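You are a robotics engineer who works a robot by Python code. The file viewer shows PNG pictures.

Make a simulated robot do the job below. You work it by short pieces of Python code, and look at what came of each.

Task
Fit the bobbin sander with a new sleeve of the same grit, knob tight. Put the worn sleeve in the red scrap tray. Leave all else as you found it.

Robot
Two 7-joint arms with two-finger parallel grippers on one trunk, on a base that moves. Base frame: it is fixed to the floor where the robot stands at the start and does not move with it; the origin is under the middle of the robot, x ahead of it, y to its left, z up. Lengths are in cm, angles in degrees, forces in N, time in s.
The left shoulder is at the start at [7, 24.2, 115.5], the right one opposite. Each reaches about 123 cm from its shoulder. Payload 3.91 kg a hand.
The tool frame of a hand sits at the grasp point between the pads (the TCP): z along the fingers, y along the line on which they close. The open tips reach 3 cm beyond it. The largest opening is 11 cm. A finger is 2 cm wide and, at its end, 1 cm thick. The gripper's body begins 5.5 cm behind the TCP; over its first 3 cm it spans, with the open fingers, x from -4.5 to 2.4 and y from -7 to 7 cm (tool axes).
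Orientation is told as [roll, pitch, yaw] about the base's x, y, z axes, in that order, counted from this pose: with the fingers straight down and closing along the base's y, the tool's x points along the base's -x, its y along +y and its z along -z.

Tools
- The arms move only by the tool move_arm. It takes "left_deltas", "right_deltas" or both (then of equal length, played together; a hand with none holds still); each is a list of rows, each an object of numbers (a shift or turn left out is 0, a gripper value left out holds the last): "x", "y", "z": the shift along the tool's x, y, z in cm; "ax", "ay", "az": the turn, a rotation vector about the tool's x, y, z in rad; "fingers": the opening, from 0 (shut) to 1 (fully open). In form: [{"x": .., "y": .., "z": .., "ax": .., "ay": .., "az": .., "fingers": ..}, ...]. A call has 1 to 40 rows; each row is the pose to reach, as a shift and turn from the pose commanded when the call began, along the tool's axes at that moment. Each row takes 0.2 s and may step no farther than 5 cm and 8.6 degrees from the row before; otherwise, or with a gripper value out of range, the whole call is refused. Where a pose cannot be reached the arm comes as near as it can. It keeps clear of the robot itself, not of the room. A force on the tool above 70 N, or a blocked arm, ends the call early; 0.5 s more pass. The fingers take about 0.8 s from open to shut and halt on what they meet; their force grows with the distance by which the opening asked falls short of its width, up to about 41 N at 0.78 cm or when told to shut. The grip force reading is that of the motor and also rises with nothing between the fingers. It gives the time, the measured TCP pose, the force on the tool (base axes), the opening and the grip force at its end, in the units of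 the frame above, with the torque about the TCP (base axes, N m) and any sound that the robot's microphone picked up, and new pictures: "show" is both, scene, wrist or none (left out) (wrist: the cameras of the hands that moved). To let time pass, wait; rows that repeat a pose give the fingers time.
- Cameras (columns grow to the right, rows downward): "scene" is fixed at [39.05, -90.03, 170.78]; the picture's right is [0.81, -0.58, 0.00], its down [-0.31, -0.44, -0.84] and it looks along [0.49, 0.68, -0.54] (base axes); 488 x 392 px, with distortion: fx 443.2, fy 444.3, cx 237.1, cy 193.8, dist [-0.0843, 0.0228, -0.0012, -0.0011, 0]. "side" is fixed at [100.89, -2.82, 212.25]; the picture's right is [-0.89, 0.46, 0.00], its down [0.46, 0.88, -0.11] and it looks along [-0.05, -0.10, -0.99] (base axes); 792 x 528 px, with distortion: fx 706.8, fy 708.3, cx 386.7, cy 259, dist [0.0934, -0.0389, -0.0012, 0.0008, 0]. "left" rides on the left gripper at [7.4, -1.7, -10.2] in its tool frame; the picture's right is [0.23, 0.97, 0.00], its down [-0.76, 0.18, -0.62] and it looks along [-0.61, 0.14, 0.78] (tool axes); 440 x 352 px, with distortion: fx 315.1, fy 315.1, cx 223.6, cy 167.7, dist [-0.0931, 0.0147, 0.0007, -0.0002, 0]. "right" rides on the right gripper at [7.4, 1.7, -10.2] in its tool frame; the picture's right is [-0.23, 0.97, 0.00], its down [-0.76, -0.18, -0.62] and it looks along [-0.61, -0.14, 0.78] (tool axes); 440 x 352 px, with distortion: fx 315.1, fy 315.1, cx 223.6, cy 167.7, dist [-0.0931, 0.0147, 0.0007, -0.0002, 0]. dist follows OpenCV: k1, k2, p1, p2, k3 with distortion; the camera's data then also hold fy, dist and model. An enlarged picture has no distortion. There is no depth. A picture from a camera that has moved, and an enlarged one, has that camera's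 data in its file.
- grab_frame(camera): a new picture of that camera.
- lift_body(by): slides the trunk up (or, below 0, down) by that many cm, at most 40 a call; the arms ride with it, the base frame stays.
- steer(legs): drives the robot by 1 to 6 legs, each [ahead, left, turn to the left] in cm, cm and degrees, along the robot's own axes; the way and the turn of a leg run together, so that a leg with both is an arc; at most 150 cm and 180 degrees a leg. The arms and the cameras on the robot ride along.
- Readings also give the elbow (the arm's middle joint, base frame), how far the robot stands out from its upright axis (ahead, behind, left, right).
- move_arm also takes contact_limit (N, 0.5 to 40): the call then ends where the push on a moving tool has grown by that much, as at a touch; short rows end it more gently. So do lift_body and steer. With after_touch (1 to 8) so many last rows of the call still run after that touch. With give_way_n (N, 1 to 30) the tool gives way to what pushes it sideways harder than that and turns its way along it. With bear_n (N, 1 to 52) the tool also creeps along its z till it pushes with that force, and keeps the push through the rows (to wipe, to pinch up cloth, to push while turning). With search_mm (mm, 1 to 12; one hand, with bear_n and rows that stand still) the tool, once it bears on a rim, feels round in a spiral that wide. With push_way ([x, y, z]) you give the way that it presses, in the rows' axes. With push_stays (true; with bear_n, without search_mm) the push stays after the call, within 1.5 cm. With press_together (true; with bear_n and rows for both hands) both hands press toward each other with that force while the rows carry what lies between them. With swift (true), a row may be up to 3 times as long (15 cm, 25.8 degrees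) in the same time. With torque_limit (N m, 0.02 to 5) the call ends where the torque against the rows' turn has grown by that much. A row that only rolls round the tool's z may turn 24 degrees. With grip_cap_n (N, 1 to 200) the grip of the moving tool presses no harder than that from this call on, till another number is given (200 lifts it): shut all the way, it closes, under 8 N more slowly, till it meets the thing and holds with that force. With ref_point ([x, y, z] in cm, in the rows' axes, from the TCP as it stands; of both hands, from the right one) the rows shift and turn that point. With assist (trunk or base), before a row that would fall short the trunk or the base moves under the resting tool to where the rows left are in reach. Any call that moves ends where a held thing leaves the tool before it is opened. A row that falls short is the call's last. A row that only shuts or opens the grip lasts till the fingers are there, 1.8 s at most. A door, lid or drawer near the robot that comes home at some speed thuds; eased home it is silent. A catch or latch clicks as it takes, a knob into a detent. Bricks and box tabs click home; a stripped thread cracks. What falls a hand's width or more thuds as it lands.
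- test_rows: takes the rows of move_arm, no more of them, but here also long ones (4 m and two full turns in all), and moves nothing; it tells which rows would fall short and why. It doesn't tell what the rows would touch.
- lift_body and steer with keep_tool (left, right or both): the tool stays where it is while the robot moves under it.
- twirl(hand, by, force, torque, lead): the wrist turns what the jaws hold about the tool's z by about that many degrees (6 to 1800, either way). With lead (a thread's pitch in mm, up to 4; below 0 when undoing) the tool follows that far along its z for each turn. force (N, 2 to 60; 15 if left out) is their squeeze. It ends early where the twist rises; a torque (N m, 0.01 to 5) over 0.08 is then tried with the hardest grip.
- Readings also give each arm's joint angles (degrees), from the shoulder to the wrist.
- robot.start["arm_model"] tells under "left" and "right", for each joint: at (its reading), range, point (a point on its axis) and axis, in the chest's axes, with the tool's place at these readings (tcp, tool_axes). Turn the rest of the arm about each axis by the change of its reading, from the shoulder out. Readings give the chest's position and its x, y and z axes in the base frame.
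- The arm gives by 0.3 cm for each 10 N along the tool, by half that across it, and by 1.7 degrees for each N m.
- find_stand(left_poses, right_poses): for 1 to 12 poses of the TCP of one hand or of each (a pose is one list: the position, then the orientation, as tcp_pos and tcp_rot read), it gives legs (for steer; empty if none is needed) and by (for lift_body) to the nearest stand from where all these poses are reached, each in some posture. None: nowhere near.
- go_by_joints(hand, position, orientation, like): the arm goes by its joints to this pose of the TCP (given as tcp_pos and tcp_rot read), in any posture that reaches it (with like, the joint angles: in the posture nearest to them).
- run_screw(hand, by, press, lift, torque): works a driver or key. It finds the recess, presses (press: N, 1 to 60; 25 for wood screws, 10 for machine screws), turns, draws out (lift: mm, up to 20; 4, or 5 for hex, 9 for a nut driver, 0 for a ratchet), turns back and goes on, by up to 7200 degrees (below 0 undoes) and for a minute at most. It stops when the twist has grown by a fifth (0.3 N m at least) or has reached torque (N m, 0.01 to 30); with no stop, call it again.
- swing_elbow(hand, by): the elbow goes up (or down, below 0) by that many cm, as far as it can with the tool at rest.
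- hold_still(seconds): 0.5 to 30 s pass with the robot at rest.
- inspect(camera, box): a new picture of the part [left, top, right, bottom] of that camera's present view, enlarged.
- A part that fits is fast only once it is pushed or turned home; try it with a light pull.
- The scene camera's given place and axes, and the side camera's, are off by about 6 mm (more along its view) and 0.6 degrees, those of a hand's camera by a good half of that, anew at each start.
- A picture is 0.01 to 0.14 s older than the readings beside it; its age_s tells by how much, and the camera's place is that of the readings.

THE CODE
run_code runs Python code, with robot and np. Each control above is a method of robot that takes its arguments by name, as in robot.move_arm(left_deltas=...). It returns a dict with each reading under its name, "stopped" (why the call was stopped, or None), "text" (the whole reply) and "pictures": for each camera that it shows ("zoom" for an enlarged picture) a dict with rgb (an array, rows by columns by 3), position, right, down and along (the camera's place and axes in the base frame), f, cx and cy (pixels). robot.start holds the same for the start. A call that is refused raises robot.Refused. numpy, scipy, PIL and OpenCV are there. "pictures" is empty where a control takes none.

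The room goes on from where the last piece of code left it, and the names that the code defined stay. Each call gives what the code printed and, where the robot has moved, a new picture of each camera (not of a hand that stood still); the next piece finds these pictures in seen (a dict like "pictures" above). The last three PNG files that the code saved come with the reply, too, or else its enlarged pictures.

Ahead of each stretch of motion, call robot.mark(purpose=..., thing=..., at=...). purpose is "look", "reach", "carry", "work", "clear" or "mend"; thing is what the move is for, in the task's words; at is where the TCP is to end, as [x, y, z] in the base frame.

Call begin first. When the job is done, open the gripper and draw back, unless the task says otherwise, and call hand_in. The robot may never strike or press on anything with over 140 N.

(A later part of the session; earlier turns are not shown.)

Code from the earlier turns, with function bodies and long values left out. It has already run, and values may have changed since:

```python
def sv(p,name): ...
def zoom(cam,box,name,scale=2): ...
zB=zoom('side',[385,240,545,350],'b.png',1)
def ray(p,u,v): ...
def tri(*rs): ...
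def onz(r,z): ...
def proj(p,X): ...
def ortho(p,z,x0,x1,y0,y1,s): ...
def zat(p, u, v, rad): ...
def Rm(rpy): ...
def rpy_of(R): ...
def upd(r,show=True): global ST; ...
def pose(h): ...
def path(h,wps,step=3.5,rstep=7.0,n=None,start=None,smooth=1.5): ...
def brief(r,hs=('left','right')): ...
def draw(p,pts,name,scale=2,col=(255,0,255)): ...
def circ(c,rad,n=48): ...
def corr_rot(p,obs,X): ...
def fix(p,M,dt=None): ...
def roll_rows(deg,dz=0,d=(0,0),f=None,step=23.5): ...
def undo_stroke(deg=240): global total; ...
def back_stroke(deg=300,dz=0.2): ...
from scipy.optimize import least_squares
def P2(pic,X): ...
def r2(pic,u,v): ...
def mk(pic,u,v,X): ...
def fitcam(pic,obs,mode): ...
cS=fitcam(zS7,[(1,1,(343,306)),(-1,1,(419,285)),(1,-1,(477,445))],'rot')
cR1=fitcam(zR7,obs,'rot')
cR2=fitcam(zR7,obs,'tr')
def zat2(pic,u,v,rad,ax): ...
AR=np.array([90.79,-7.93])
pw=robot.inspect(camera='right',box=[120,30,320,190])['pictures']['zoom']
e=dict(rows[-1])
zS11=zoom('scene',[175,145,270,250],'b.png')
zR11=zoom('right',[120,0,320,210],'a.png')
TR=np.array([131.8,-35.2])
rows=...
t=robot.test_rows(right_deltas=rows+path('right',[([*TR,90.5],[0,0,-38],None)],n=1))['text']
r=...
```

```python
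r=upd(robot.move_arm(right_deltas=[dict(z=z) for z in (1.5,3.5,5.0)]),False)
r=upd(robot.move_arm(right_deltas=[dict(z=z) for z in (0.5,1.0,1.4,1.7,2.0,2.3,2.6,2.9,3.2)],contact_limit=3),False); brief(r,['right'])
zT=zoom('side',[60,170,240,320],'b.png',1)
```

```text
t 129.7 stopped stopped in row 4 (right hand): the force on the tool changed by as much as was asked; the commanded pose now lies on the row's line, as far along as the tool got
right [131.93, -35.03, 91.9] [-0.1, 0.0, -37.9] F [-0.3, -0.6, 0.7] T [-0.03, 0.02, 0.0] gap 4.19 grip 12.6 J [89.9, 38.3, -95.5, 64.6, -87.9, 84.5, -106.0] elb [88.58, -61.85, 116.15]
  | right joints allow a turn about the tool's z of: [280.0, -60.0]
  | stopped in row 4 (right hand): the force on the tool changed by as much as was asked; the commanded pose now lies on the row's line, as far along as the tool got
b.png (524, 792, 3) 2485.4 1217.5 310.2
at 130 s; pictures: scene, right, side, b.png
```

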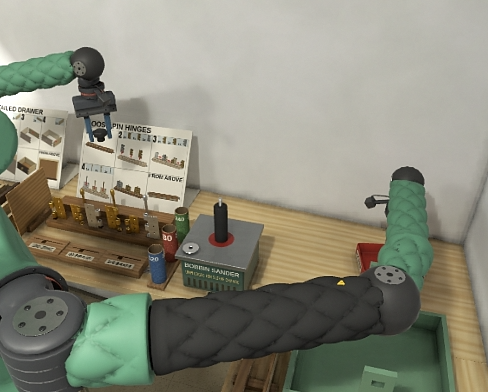

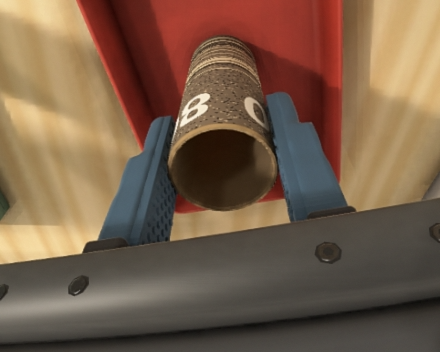

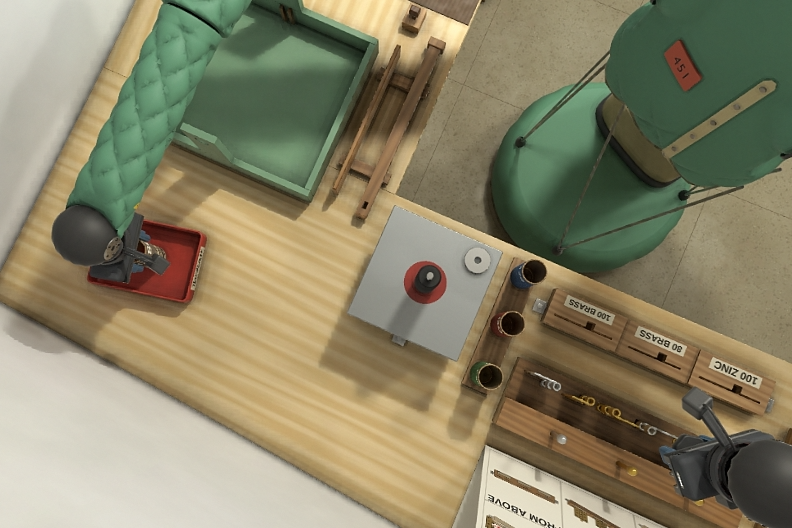

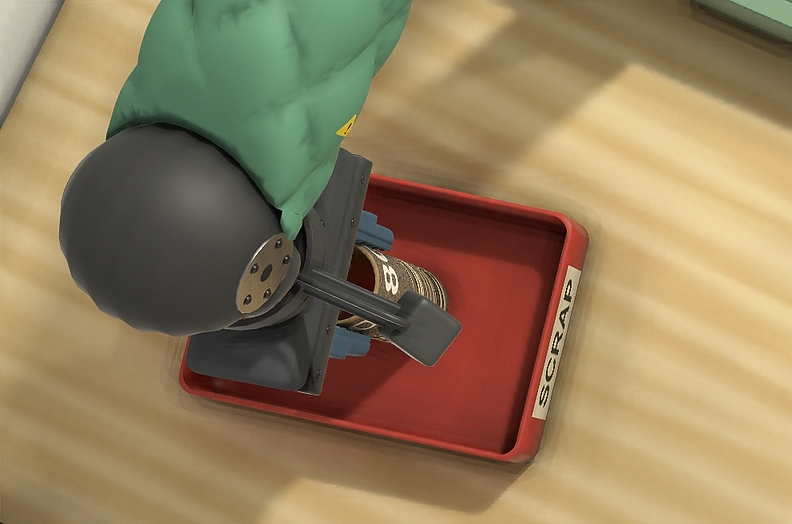

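```python
zs=fix(zS11,*cS)
print('red top', tri(r2(zs,89,624),ray(zB,623,399)), onz(r2(zs,89,624),93.5))
robot.mark(purpose='clear',thing='worn sleeve',at=[131.9,-35.0,99])
r=upd(robot.move_arm(right_deltas=[dict(fingers=0.6)]),False)
RS=np.array([81.1,4.6])
rows=path('right',[([131.9,-35.0,99.5],None,0.6),([118,-22,110],[0,0,-25],None),([97,-1,115],[0,0,-12],None),([84,4.2,111],[0,0,-5],None),([*RS,105],None,None),([*RS,99.5],None,0.58)],step=3.9,smooth=1.0)
t=robot.test_rows(right_deltas=rows)['text']; print(len(rows),t)
robot.mark(purpose='reach',thing='new sleeve, grit 80',at=[*RS,99.5])
if 'every row' in t:
    r=upd(robot.move_arm(right_deltas=rows),False); brief(r,['right'])
    zR12=zoom('right',[120,10,320,170],'a.png')
    zS12=zoom('scene',[135,170,245,280],'b.png')
```

```text
red top (array([81.05,  4.52, 93.67]), [0.03, 0.03]) [81.12  4.75 93.5 ]
24 every row is in reach
t 135.8 stopped None
right [81.16, 4.75, 99.49] [-0.4, 0.1, -4.9] F [0.2, -0.4, -0.9] T [0.01, 0.0, -0.01] gap 6.35 grip 0.1 J [96.7, 18.9, -93.5, 118.3, -85.2, 86.0, -66.3] elb [92.81, -44.28, 122.4]
  | right joints allow a turn about the tool's z of: [240.0, -100.0]
a.png (351, 440, 3) 666.9 227.9 345.8
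b.png (392, 488, 3) 1570.3 412.0 84.4
at 136 s; pictures: scene, right, side, a.png, b.png
```

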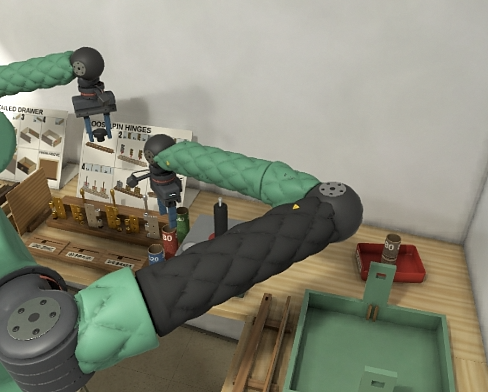

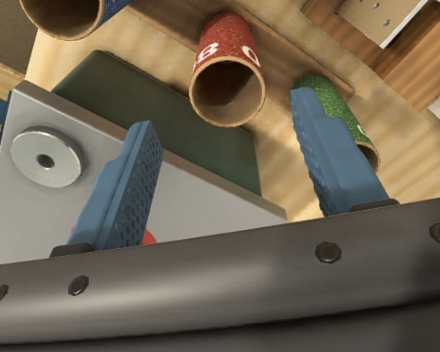

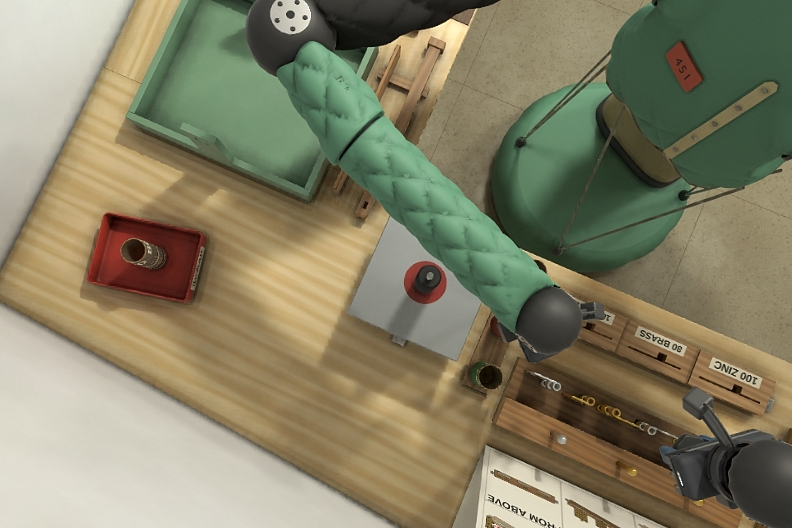

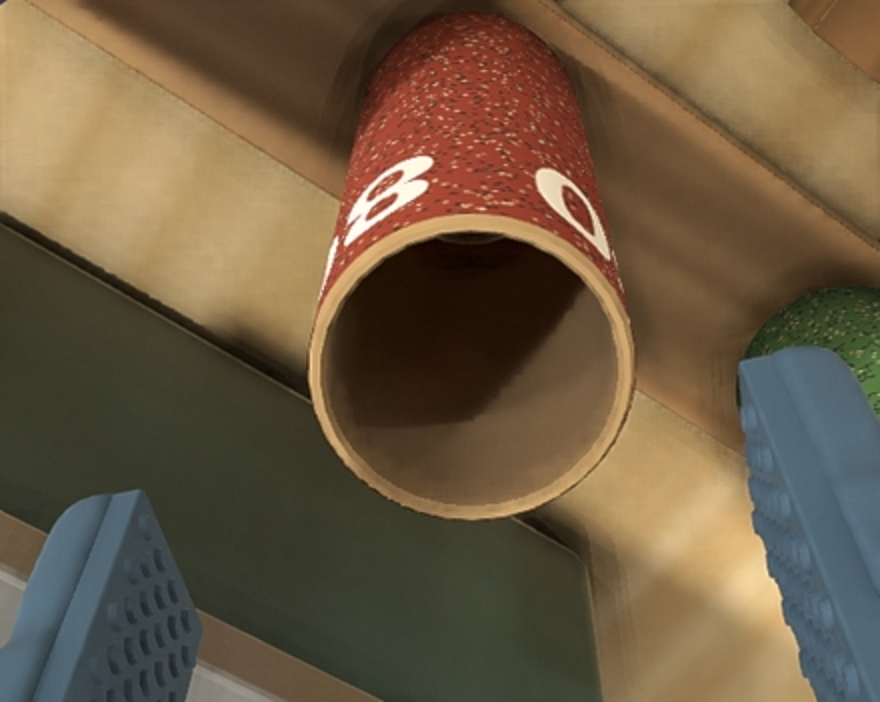

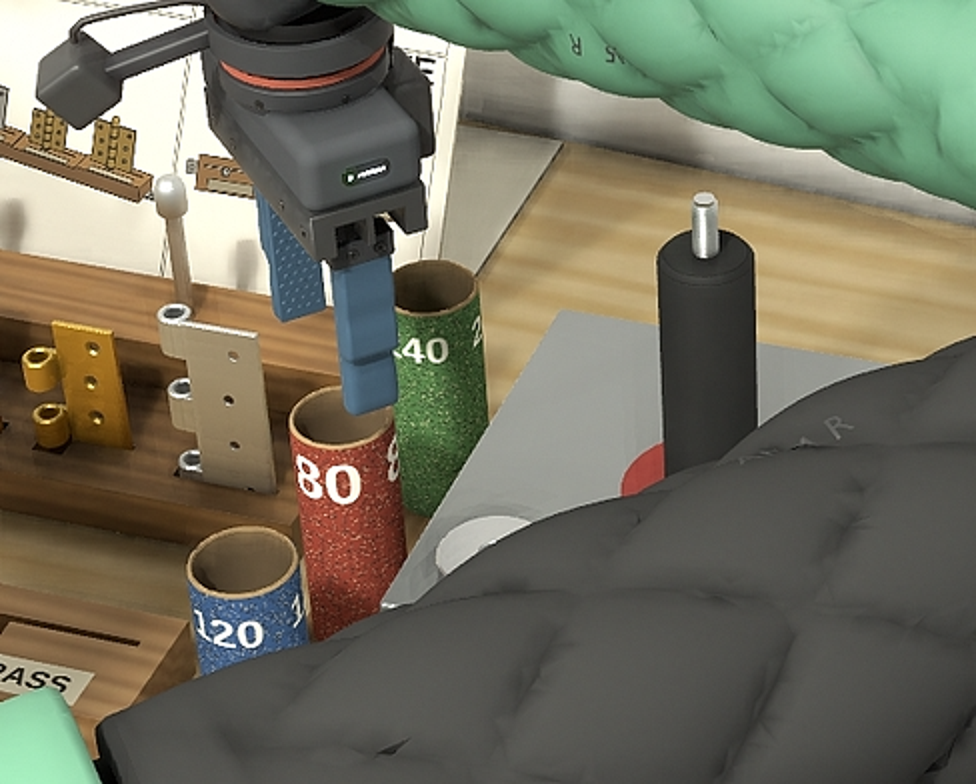

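```python
def fit_rim(pic,pts,z):
    Q=np.array([onz(r2(pic,u,v),z)[:2] for u,v in pts])
    s=least_squares(lambda a: np.linalg.norm(Q-a[:2],axis=1)-a[2],[*Q.mean(0),2]); return s.x.round(3),np.abs(s.fun).max().round(3)
pts=[(472,215),(636,372),(472,520),(308,372),(360,256),(585,256),(350,468),(592,470)]
for c in (cR1,cR2):
    q=fix(zR12,*c)
    for z in (93.4,93.7): print(z,fit_rim(q,pts,z))
    cc=fit_rim(q,pts,93.6)[0]; o=q['position']; d=np.array([cc[0],cc[1],93.6])-o
    print(tri((o,d/np.linalg.norm(d)),r2(fix(zS11,*cS),89,624)))
# same for the worn sleeve as gripped
q=fix(zR11,*cR2); print('worn in hand',fit_rim(q,[(449,420),(629,570),(270,565),(450,700),(320,465),(580,467)],120.3))
```

```text
93.4 (array([80.914,  4.861,  2.12 ]), np.float64(0.014))
93.7 (array([80.787,  4.903,  2.081]), np.float64(0.013))
(array([81.05,  4.84, 93.38]), [0.12, 0.12])
93.4 (array([80.978,  4.852,  2.124]), np.float64(0.008))
93.7 (array([80.843,  4.895,  2.086]), np.float64(0.01))
(array([81.08,  4.84, 93.39]), [0.09, 0.09])
worn in hand (array([90.553, -7.88 ,  2.077]), np.float64(0.013))
at 136 s; pictures: none, as the robot has not moved
```

```python
RS=np.array([81.04,4.82])
robot.mark(purpose='reach',thing='new sleeve, grit 80',at=[*RS,92.8])
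rows=path('right',[([*RS,96.5],[0,0,-5],0.55),([*RS,92.8],None,0.52)],step=2.0)
e=dict(rows[-1]); e['fingers']=0.0
r=upd(robot.move_arm(right_deltas=rows+[e],grip_cap_n=15),False); brief(r,['right'])
zR13=zoom('right',[120,0,320,210],'a.png')
new_grip=pose('right')
if abs(r['right_finger_gap']-4.2)<0.15 and np.linalg.norm(r['right_force'])<6:
    robot.mark(purpose='carry',thing='new sleeve, grit 80',at=[*AR,117.5])
    p=pose('right')[0]
    rows=path('right',[([p[0],p[1],98.5],None,None)],step=1.5)
    r=upd(robot.move_arm(right_deltas=rows,contact_limit=10),False); brief(r,['right'])
    zR14=zoom('right',[120,0,320,210],'b.png')
```

```text
t 138.9 stopped None
right [81.03, 4.77, 92.81] [-0.1, -0.1, -5.2] F [0.0, 0.3, -0.1] T [0.03, 0.0, -0.05] gap 4.19 grip 12.2 J [92.3, 18.5, -97.6, 118.3, -91.9, 82.9, -65.3] elb [93.43, -43.8, 118.61]
  | right joints allow a turn about the tool's z of: [240.0, -100.0]
a.png (351, 440, 3) 509.0 226.0 281.5
t 141.6 stopped None
right [80.93, 4.59, 98.54] [0.3, -0.3, -5.1] F [-0.6, -0.2, -0.2] T [0.0, -0.02, -0.02] gap 4.19 grip 12.5 J [96.1, 19.1, -94.3, 118.9, -87.0, 85.0, -65.5] elb [92.69, -44.54, 122.01]
  | right joints allow a turn about the tool's z of: [240.0, -100.0]
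b.png (351, 440, 3) 509.0 226.0 281.5
at 142 s; pictures: scene, right, side, a.png, b.png
```

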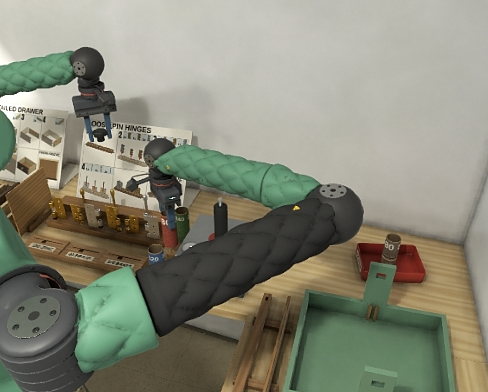

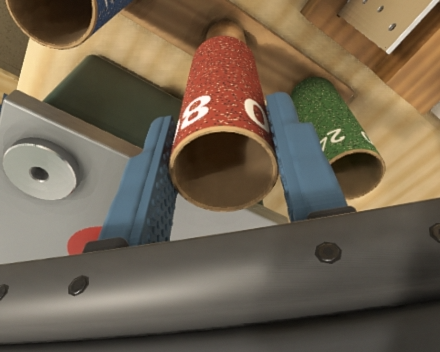

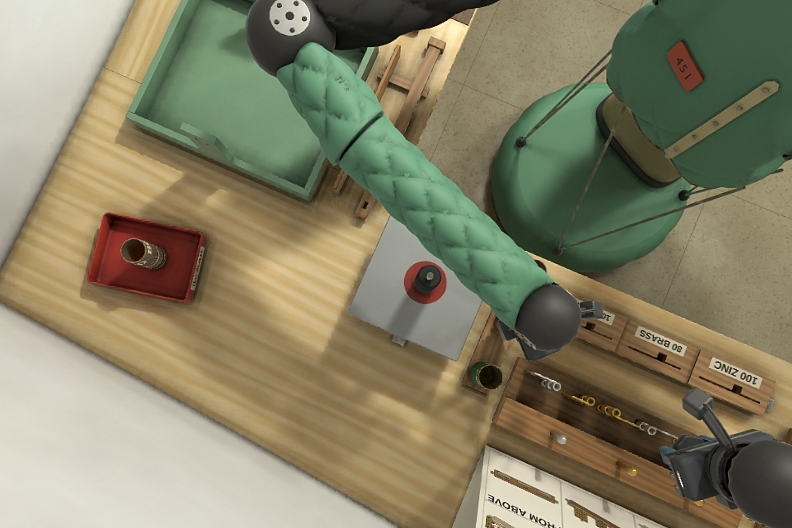

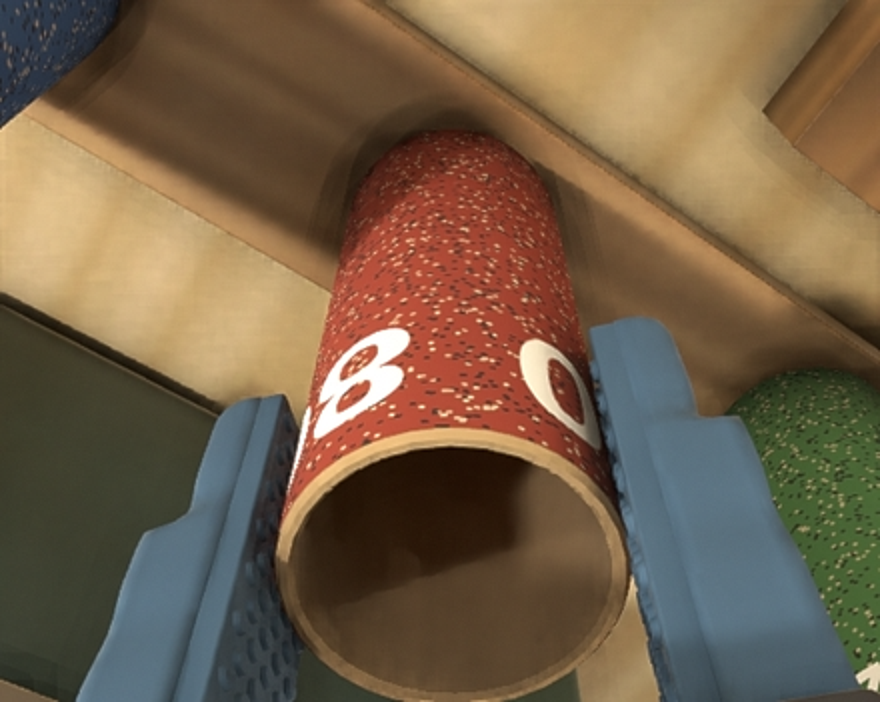

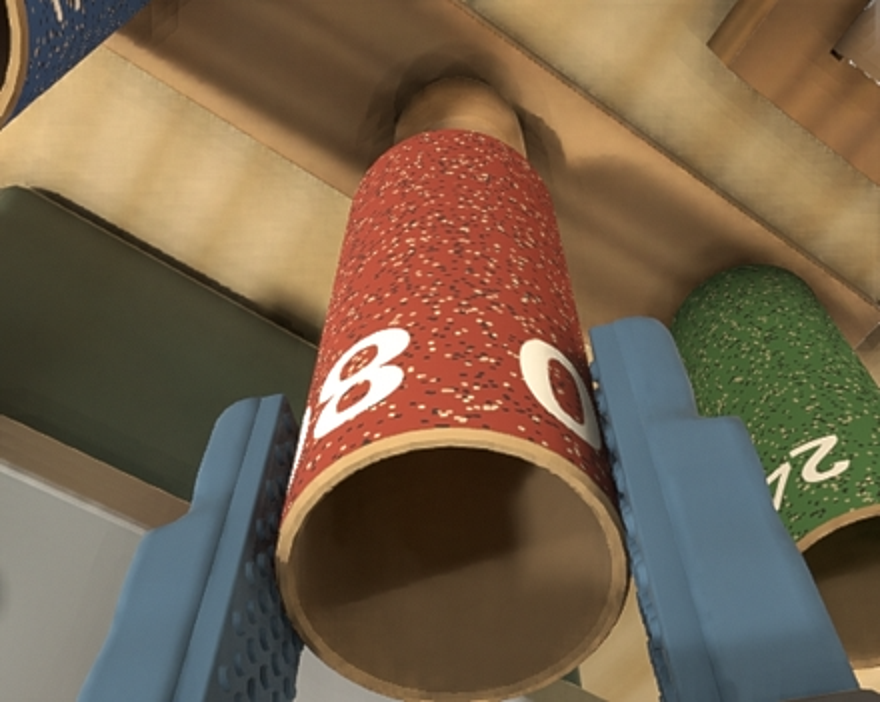

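```python
AS=np.array([90.73,-7.88])
rows=path('right',[([81.0,4.7,108],None,None),([84.5,0,119],None,None),([*AS,119.9],[0,0,-4.8],None)],step=3.2,smooth=0.9)
rows+=path('right',[([*AS,119.0],[0,0,-4.8],None)],n=1)+path('right',[([*AS,117.6],[0,0,-4.8],None)],n=1)+path('right',[([*AS,116.4],[0,0,-4.8],None)],n=1)
r=upd(robot.move_arm(right_deltas=rows),False); brief(r,['right'])
zS15=zoom('scene',[190,160,255,225],'b.png')
zR15=zoom('right',[170,0,280,90],'a.png')
```

```text
t 145.1 stopped None
right [90.84, -7.88, 116.35] [-0.1, 0.0, -5.1] F [0.9, -0.6, 0.2] T [0.01, 0.0, -0.02] gap 4.19 grip 12.7 J [104.2, 33.5, -84.1, 114.8, -73.8, 97.2, -82.1] elb [88.55, -57.87, 128.52]
  | right joints allow a turn about the tool's z of: [290.0, -90.0]
b.png (392, 488, 3) 2673.4 332.1 203.6
a.png (351, 440, 3) 1164.8 214.5 639.7
at 145 s; pictures: scene, right, side, b.png, a.png
```

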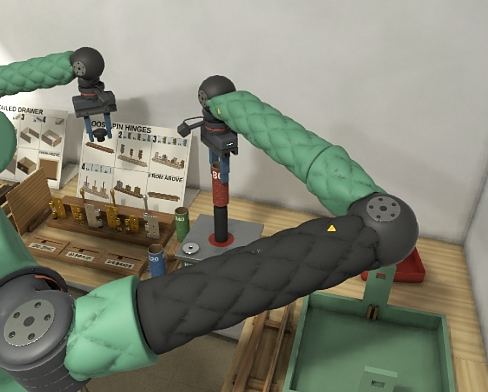

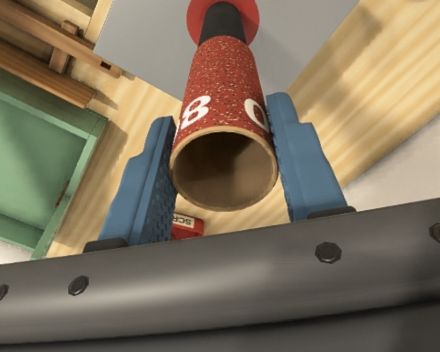

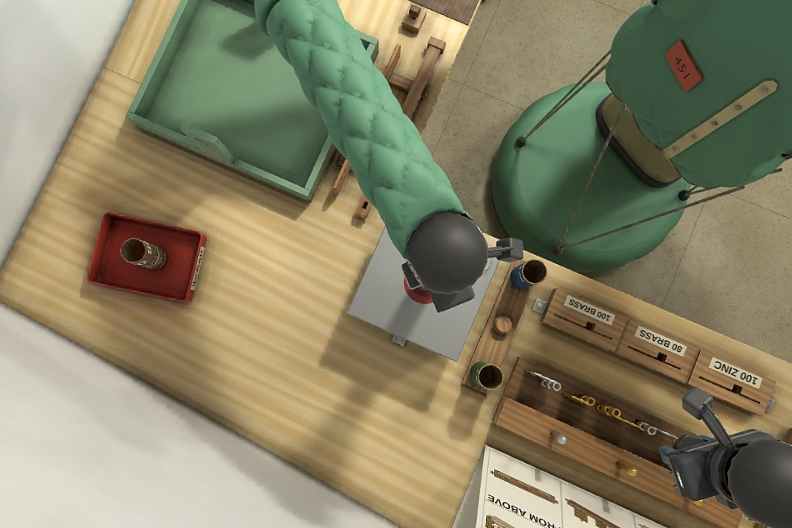

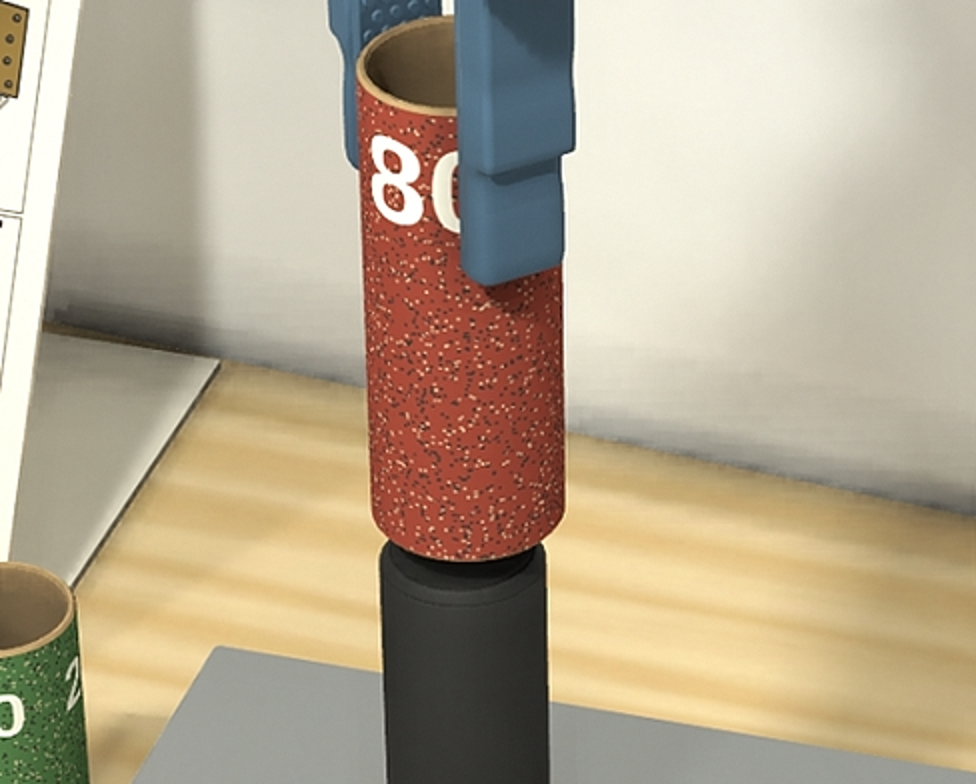

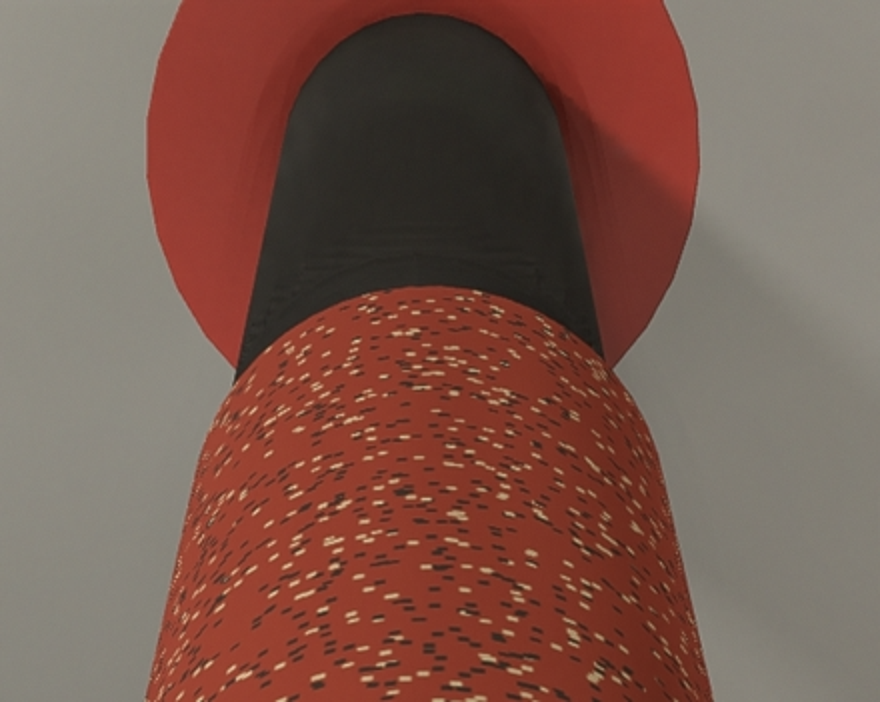

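```python
robot.mark(purpose='work',thing='new sleeve, grit 80',at=[90.68,-7.9,104.1])
p,R=pose('right')
def row_to(h,X,f=None):
    p,R=pose(h); d=R.T@(np.array(X,float)-p); row=dict(x=float(d[0]),y=float(d[1]),z=float(d[2]))
    if f is not None: row['fingers']=f
    return row
rows=[row_to('right',[90.66,-7.91,z]) for z in (116.0,115.5,115.0,114.5,113.8)]+[row_to('right',[90.69,-7.9,z]) for z in (112.5,111,109.5,108,106.5,105.3,104.8,104.5,104.25,104.0,103.8,103.6,103.4)]
r=upd(robot.move_arm(right_deltas=rows,contact_limit=7),False); brief(r,['right'])
zS16=zoom('scene',[185,175,260,250],'b.png')
zR16=zoom('right',[120,30,320,210],'a.png')
```

```text
t 151.4 stopped stopped in row 18 (right hand): the force on the tool changed by as much as was asked; the commanded pose now lies on the row's line, as far along as the tool got
right [90.65, -7.72, 104.1] [0.0, 0.4, -5.1] F [0.4, -0.4, 2.2] T [0.02, -0.07, -0.05] gap 4.19 grip 12.4 J [97.0, 34.4, -89.5, 118.3, -82.8, 90.9, -81.0] elb [89.66, -58.48, 122.06]
  | right joints allow a turn about the tool's z of: [280.0, -90.0]
  | stopped in row 18 (right hand): the force on the tool changed by as much as was asked; the commanded pose now lies on the row's line, as far along as the tool got
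b.png (392, 488, 3) 2313.6 320.2 98.1
a.png (351, 440, 3) 598.6 227.1 269.4
at 151 s; pictures: scene, right, side, b.png, a.png
```

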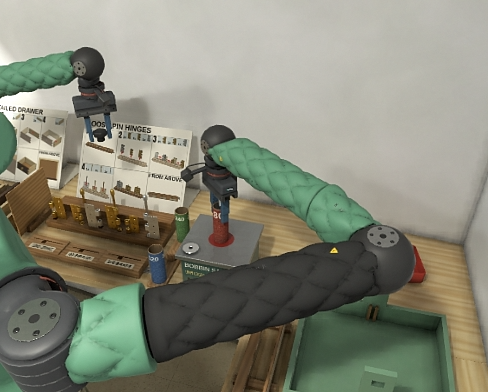

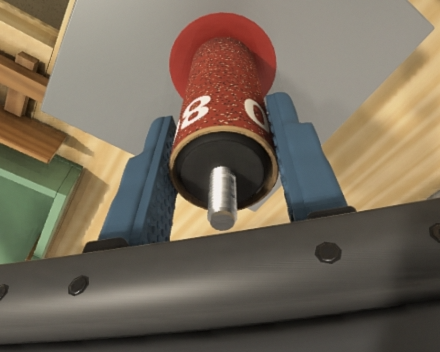

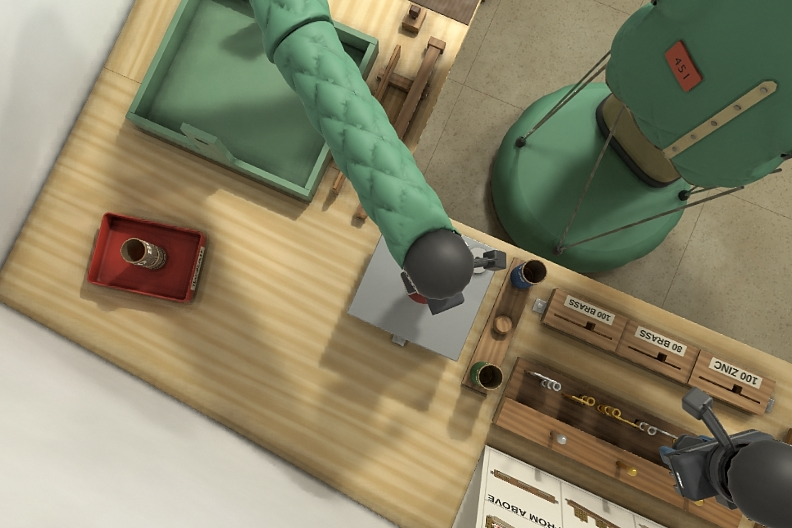

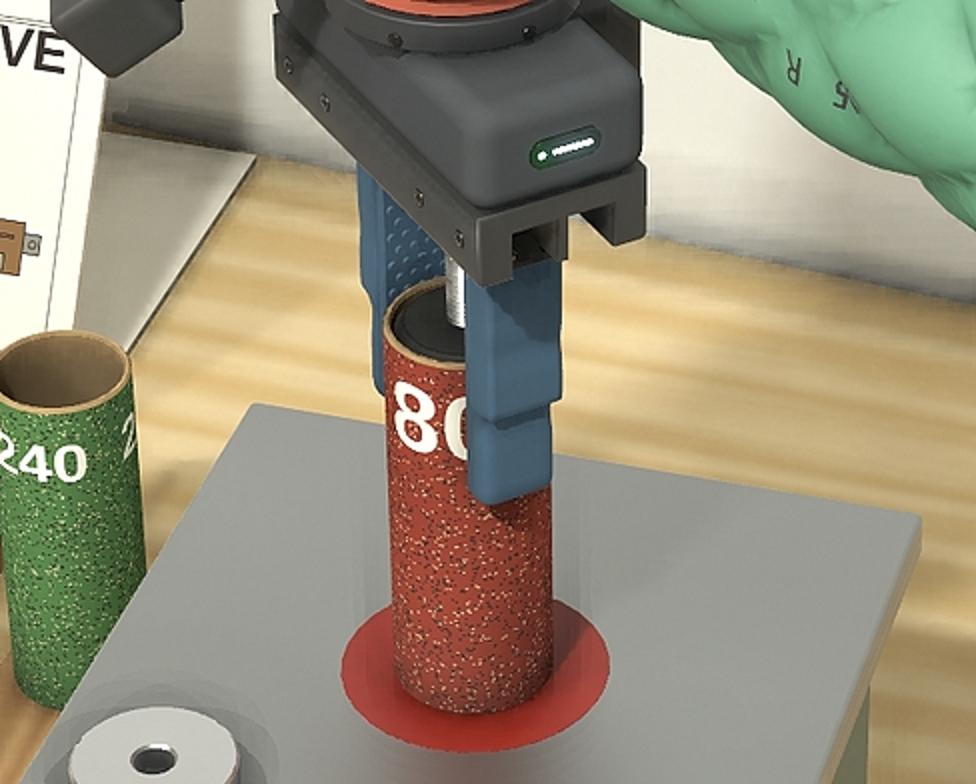

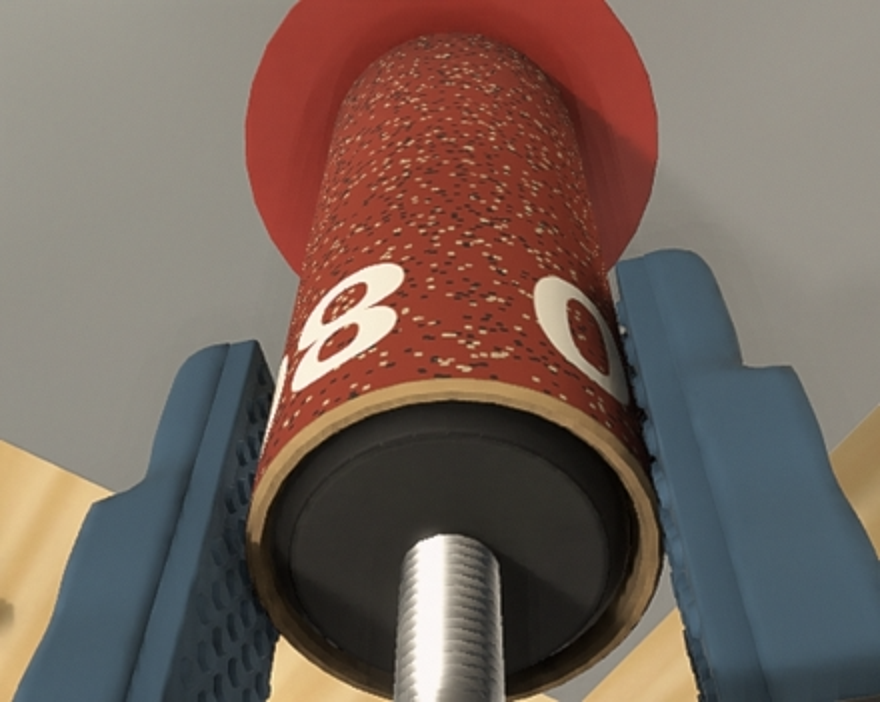

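```python
robot.mark(purpose='clear',thing='new sleeve, grit 80',at=[85,-7.4,104.8])
r=upd(robot.move_arm(right_deltas=[dict(fingers=0.6)]),False)
robot.mark(purpose='reach',thing='washer',at=[81.28,-7.15,96.75])
rows=path('right',[([85,-7.35,104.9],[0,0,-5],0.6),([81.3,-7.15,104],None,0.58),([81.28,-7.15,98.0],None,0.53)],step=2.8,smooth=0.8)
r=upd(robot.move_arm(right_deltas=rows),False); brief(r,['right'])
rows=[row_to('right',[81.28,-7.15,z]) for z in (97.4,96.95,96.74)]
r=upd(robot.move_arm(right_deltas=rows,contact_limit=4),False); brief(r,['right'])
r=upd(robot.move_arm(right_deltas=[dict(fingers=0.0)],grip_cap_n=14),False); brief(r,['right'])
zR17=zoom('right',[120,30,320,190],'a.png')
```

```text
t 154.6 stopped None
right [81.1, -7.13, 98.03] [0.0, -0.2, -4.8] F [0.2, 1.2, -0.1] T [0.0, 0.01, 0.0] gap 5.84 grip 0.1 J [94.5, 32.4, -92.6, 128.8, -87.8, 87.4, -69.1] elb [90.56, -56.64, 119.6]
  | right joints allow a turn about the tool's z of: [240.0, -100.0]
t 155.6 stopped None
right [81.34, -7.22, 96.83] [0.0, -0.2, -4.8] F [-0.3, 0.6, -0.3] T [0.01, 0.02, -0.02] gap 5.84 grip 0.1 J [93.6, 32.5, -93.3, 128.5, -89.1, 87.0, -69.3] elb [90.78, -56.78, 118.55]
  | right joints allow a turn about the tool's z of: [240.0, -100.0]
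t 157.5 stopped None
right [81.44, -7.06, 96.95] [-0.1, 0.0, -4.7] F [-0.6, 0.0, 1.0] T [-0.04, 0.07, 0.02] gap 4.06 grip 12.9 J [93.5, 32.3, -93.3, 128.3, -88.9, 87.2, -69.4] elb [90.74, -56.29, 118.85]
  | right joints allow a turn about the tool's z of: [240.0, -100.0]
a.png (351, 440, 3) 672.5 227.9 302.6
at 158 s; pictures: scene, right, side, a.png
```

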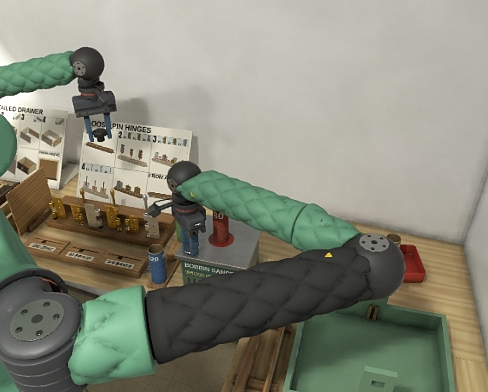

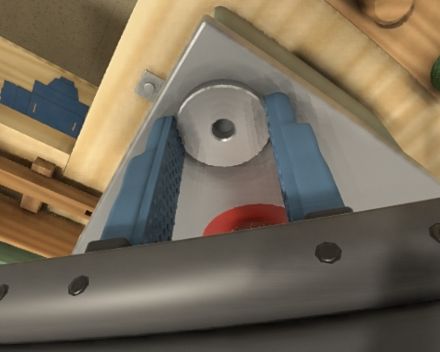

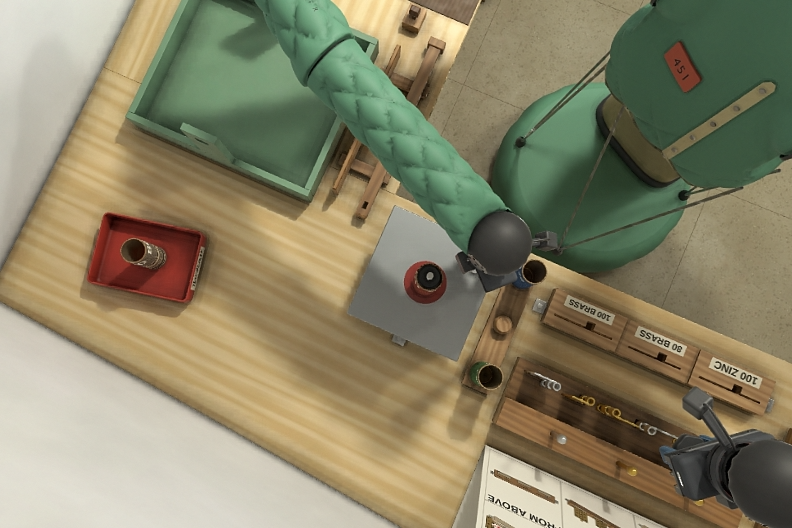

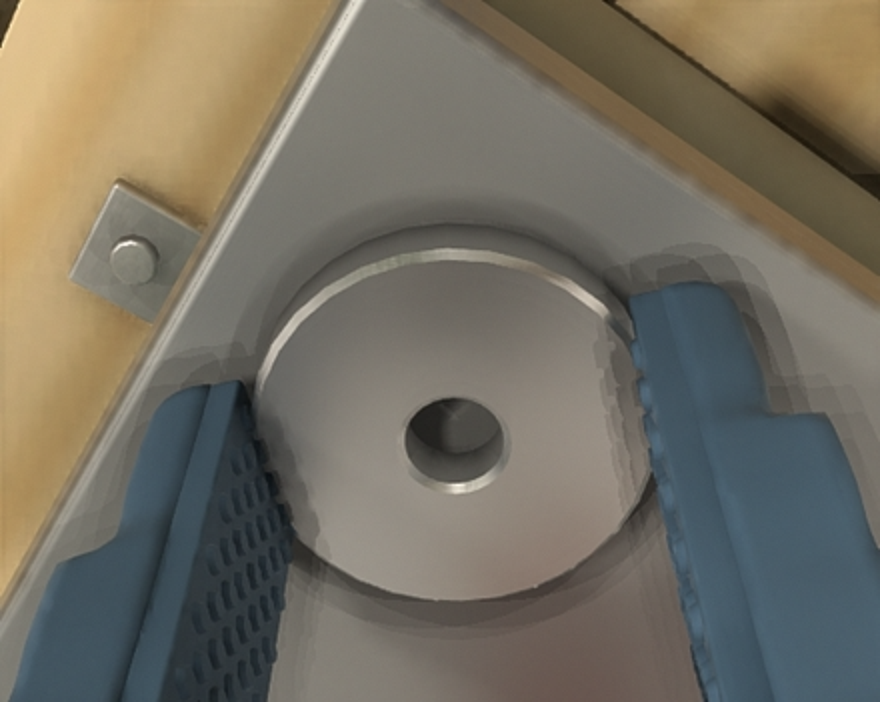

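```python
robot.mark(purpose='carry',thing='washer',at=[90.78,-7.88,107.9])
rows=path('right',[([81.5,-7.1,106],None,None),([83.5,-7.3,111.8],None,None),([90.78,-7.88,112.0],[0,0,-4.9],None)],step=3.0,smooth=0.7)
rows+=path('right',[([90.78,-7.88,111.2],[0,0,-4.9],None)],n=1)+path('right',[([90.78,-7.88,110.65],[0,0,-4.9],None)],n=1)
r=upd(robot.move_arm(right_deltas=rows),False); brief(r,['right'])
zR18=zoom('right',[170,80,280,180],'a.png')
zS18=zoom('scene',[195,170,250,225],'b.png')
```

```text
t 160.2 stopped None
right [90.7, -7.99, 110.55] [-0.1, -0.1, -4.7] F [-0.1, -0.4, -0.9] T [-0.01, 0.0, -0.02] gap 4.06 grip 13.2 J [101.0, 34.1, -86.0, 117.0, -77.8, 94.8, -81.7] elb [89.13, -57.99, 125.02]
  | right joints allow a turn about the tool's z of: [260.0, -90.0]
a.png (351, 440, 3) 1094.9 215.0 307.9
b.png (392, 488, 3) 3160.6 348.2 169.3
at 160 s; pictures: scene, right, side, a.png, b.png
```

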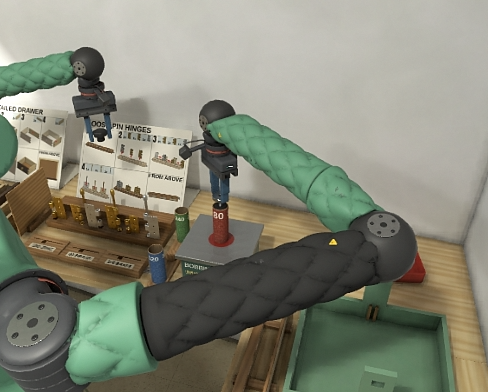

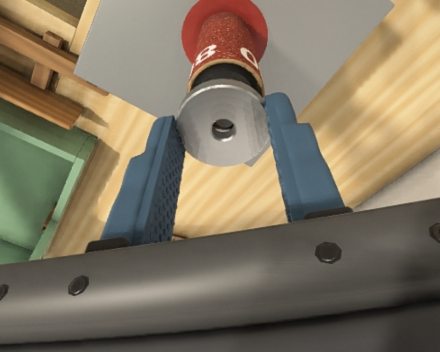

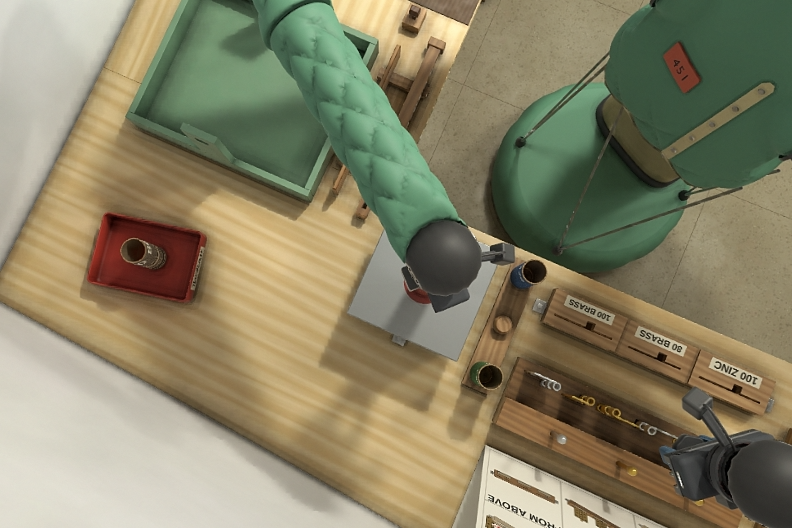

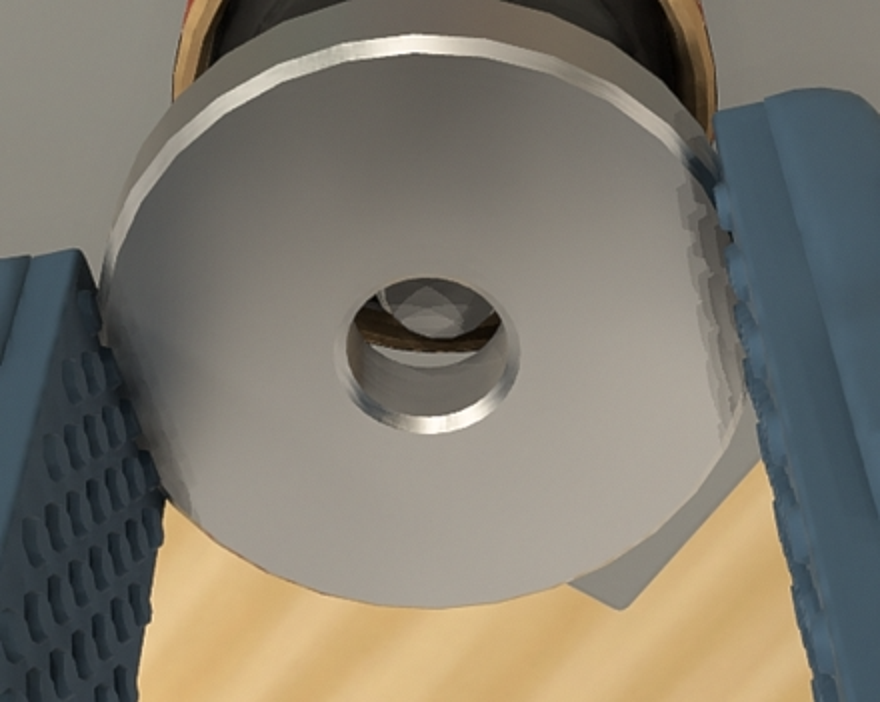

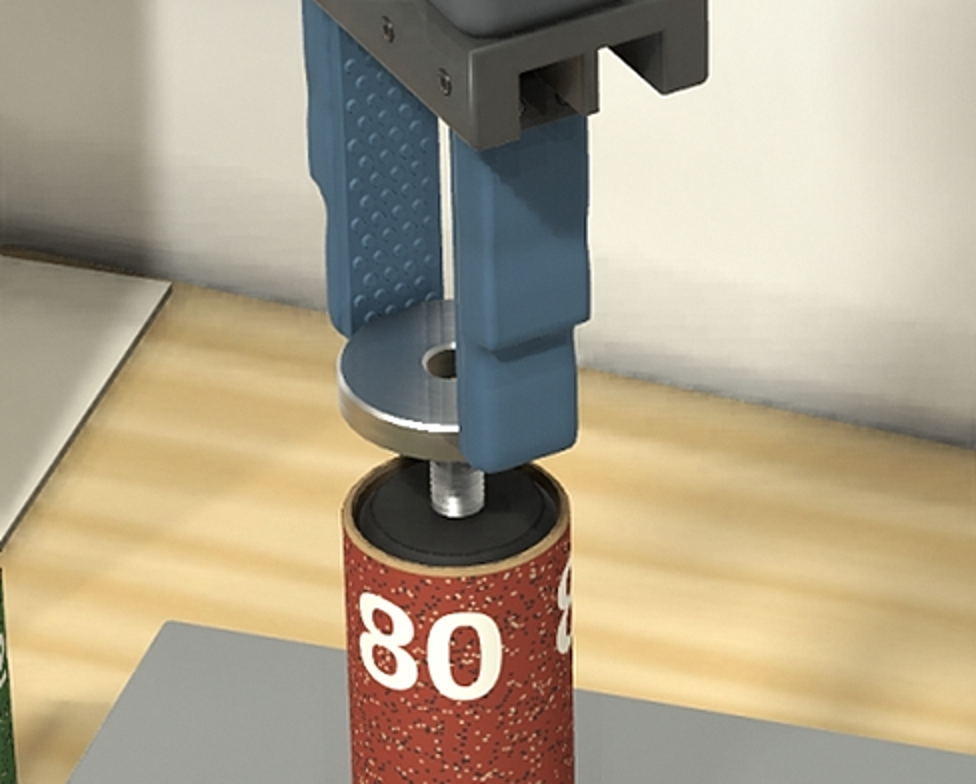

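```python
rows=[row_to('right',[90.77,-7.92,z]) for z in (110.4,110.1,109.8,109.4,108.9,108.45,108.2,108.0,107.85,107.7,107.55)]
r=upd(robot.move_arm(right_deltas=rows,contact_limit=3.5),False); brief(r,['right'])
zR19=zoom('right',[120,30,320,190],'a.png')
zS19=zoom('scene',[195,175,250,230],'b.png')
```

```text
t 162.6 stopped stopped in row 9 (right hand): the force on the tool changed by as much as was asked; the commanded pose now lies on the row's line, as far along as the tool got
right [90.76, -7.85, 108.06] [0.0, -0.1, -4.7] F [-0.1, 0.4, -0.8] T [0.02, 0.03, 0.0] gap 4.06 grip 13.5 J [99.6, 34.2, -87.4, 117.6, -79.7, 93.4, -81.5] elb [89.55, -58.49, 123.9]
  | right joints allow a turn about the tool's z of: [260.0, -90.0]
  | stopped in row 9 (right hand): the force on the tool changed by as much as was asked; the commanded pose now lies on the row's line, as far along as the tool got
a.png (351, 440, 3) 672.5 227.9 302.6
b.png (392, 488, 3) 3155.6 348.0 133.8
at 163 s; pictures: scene, right, side, a.png, b.png
```

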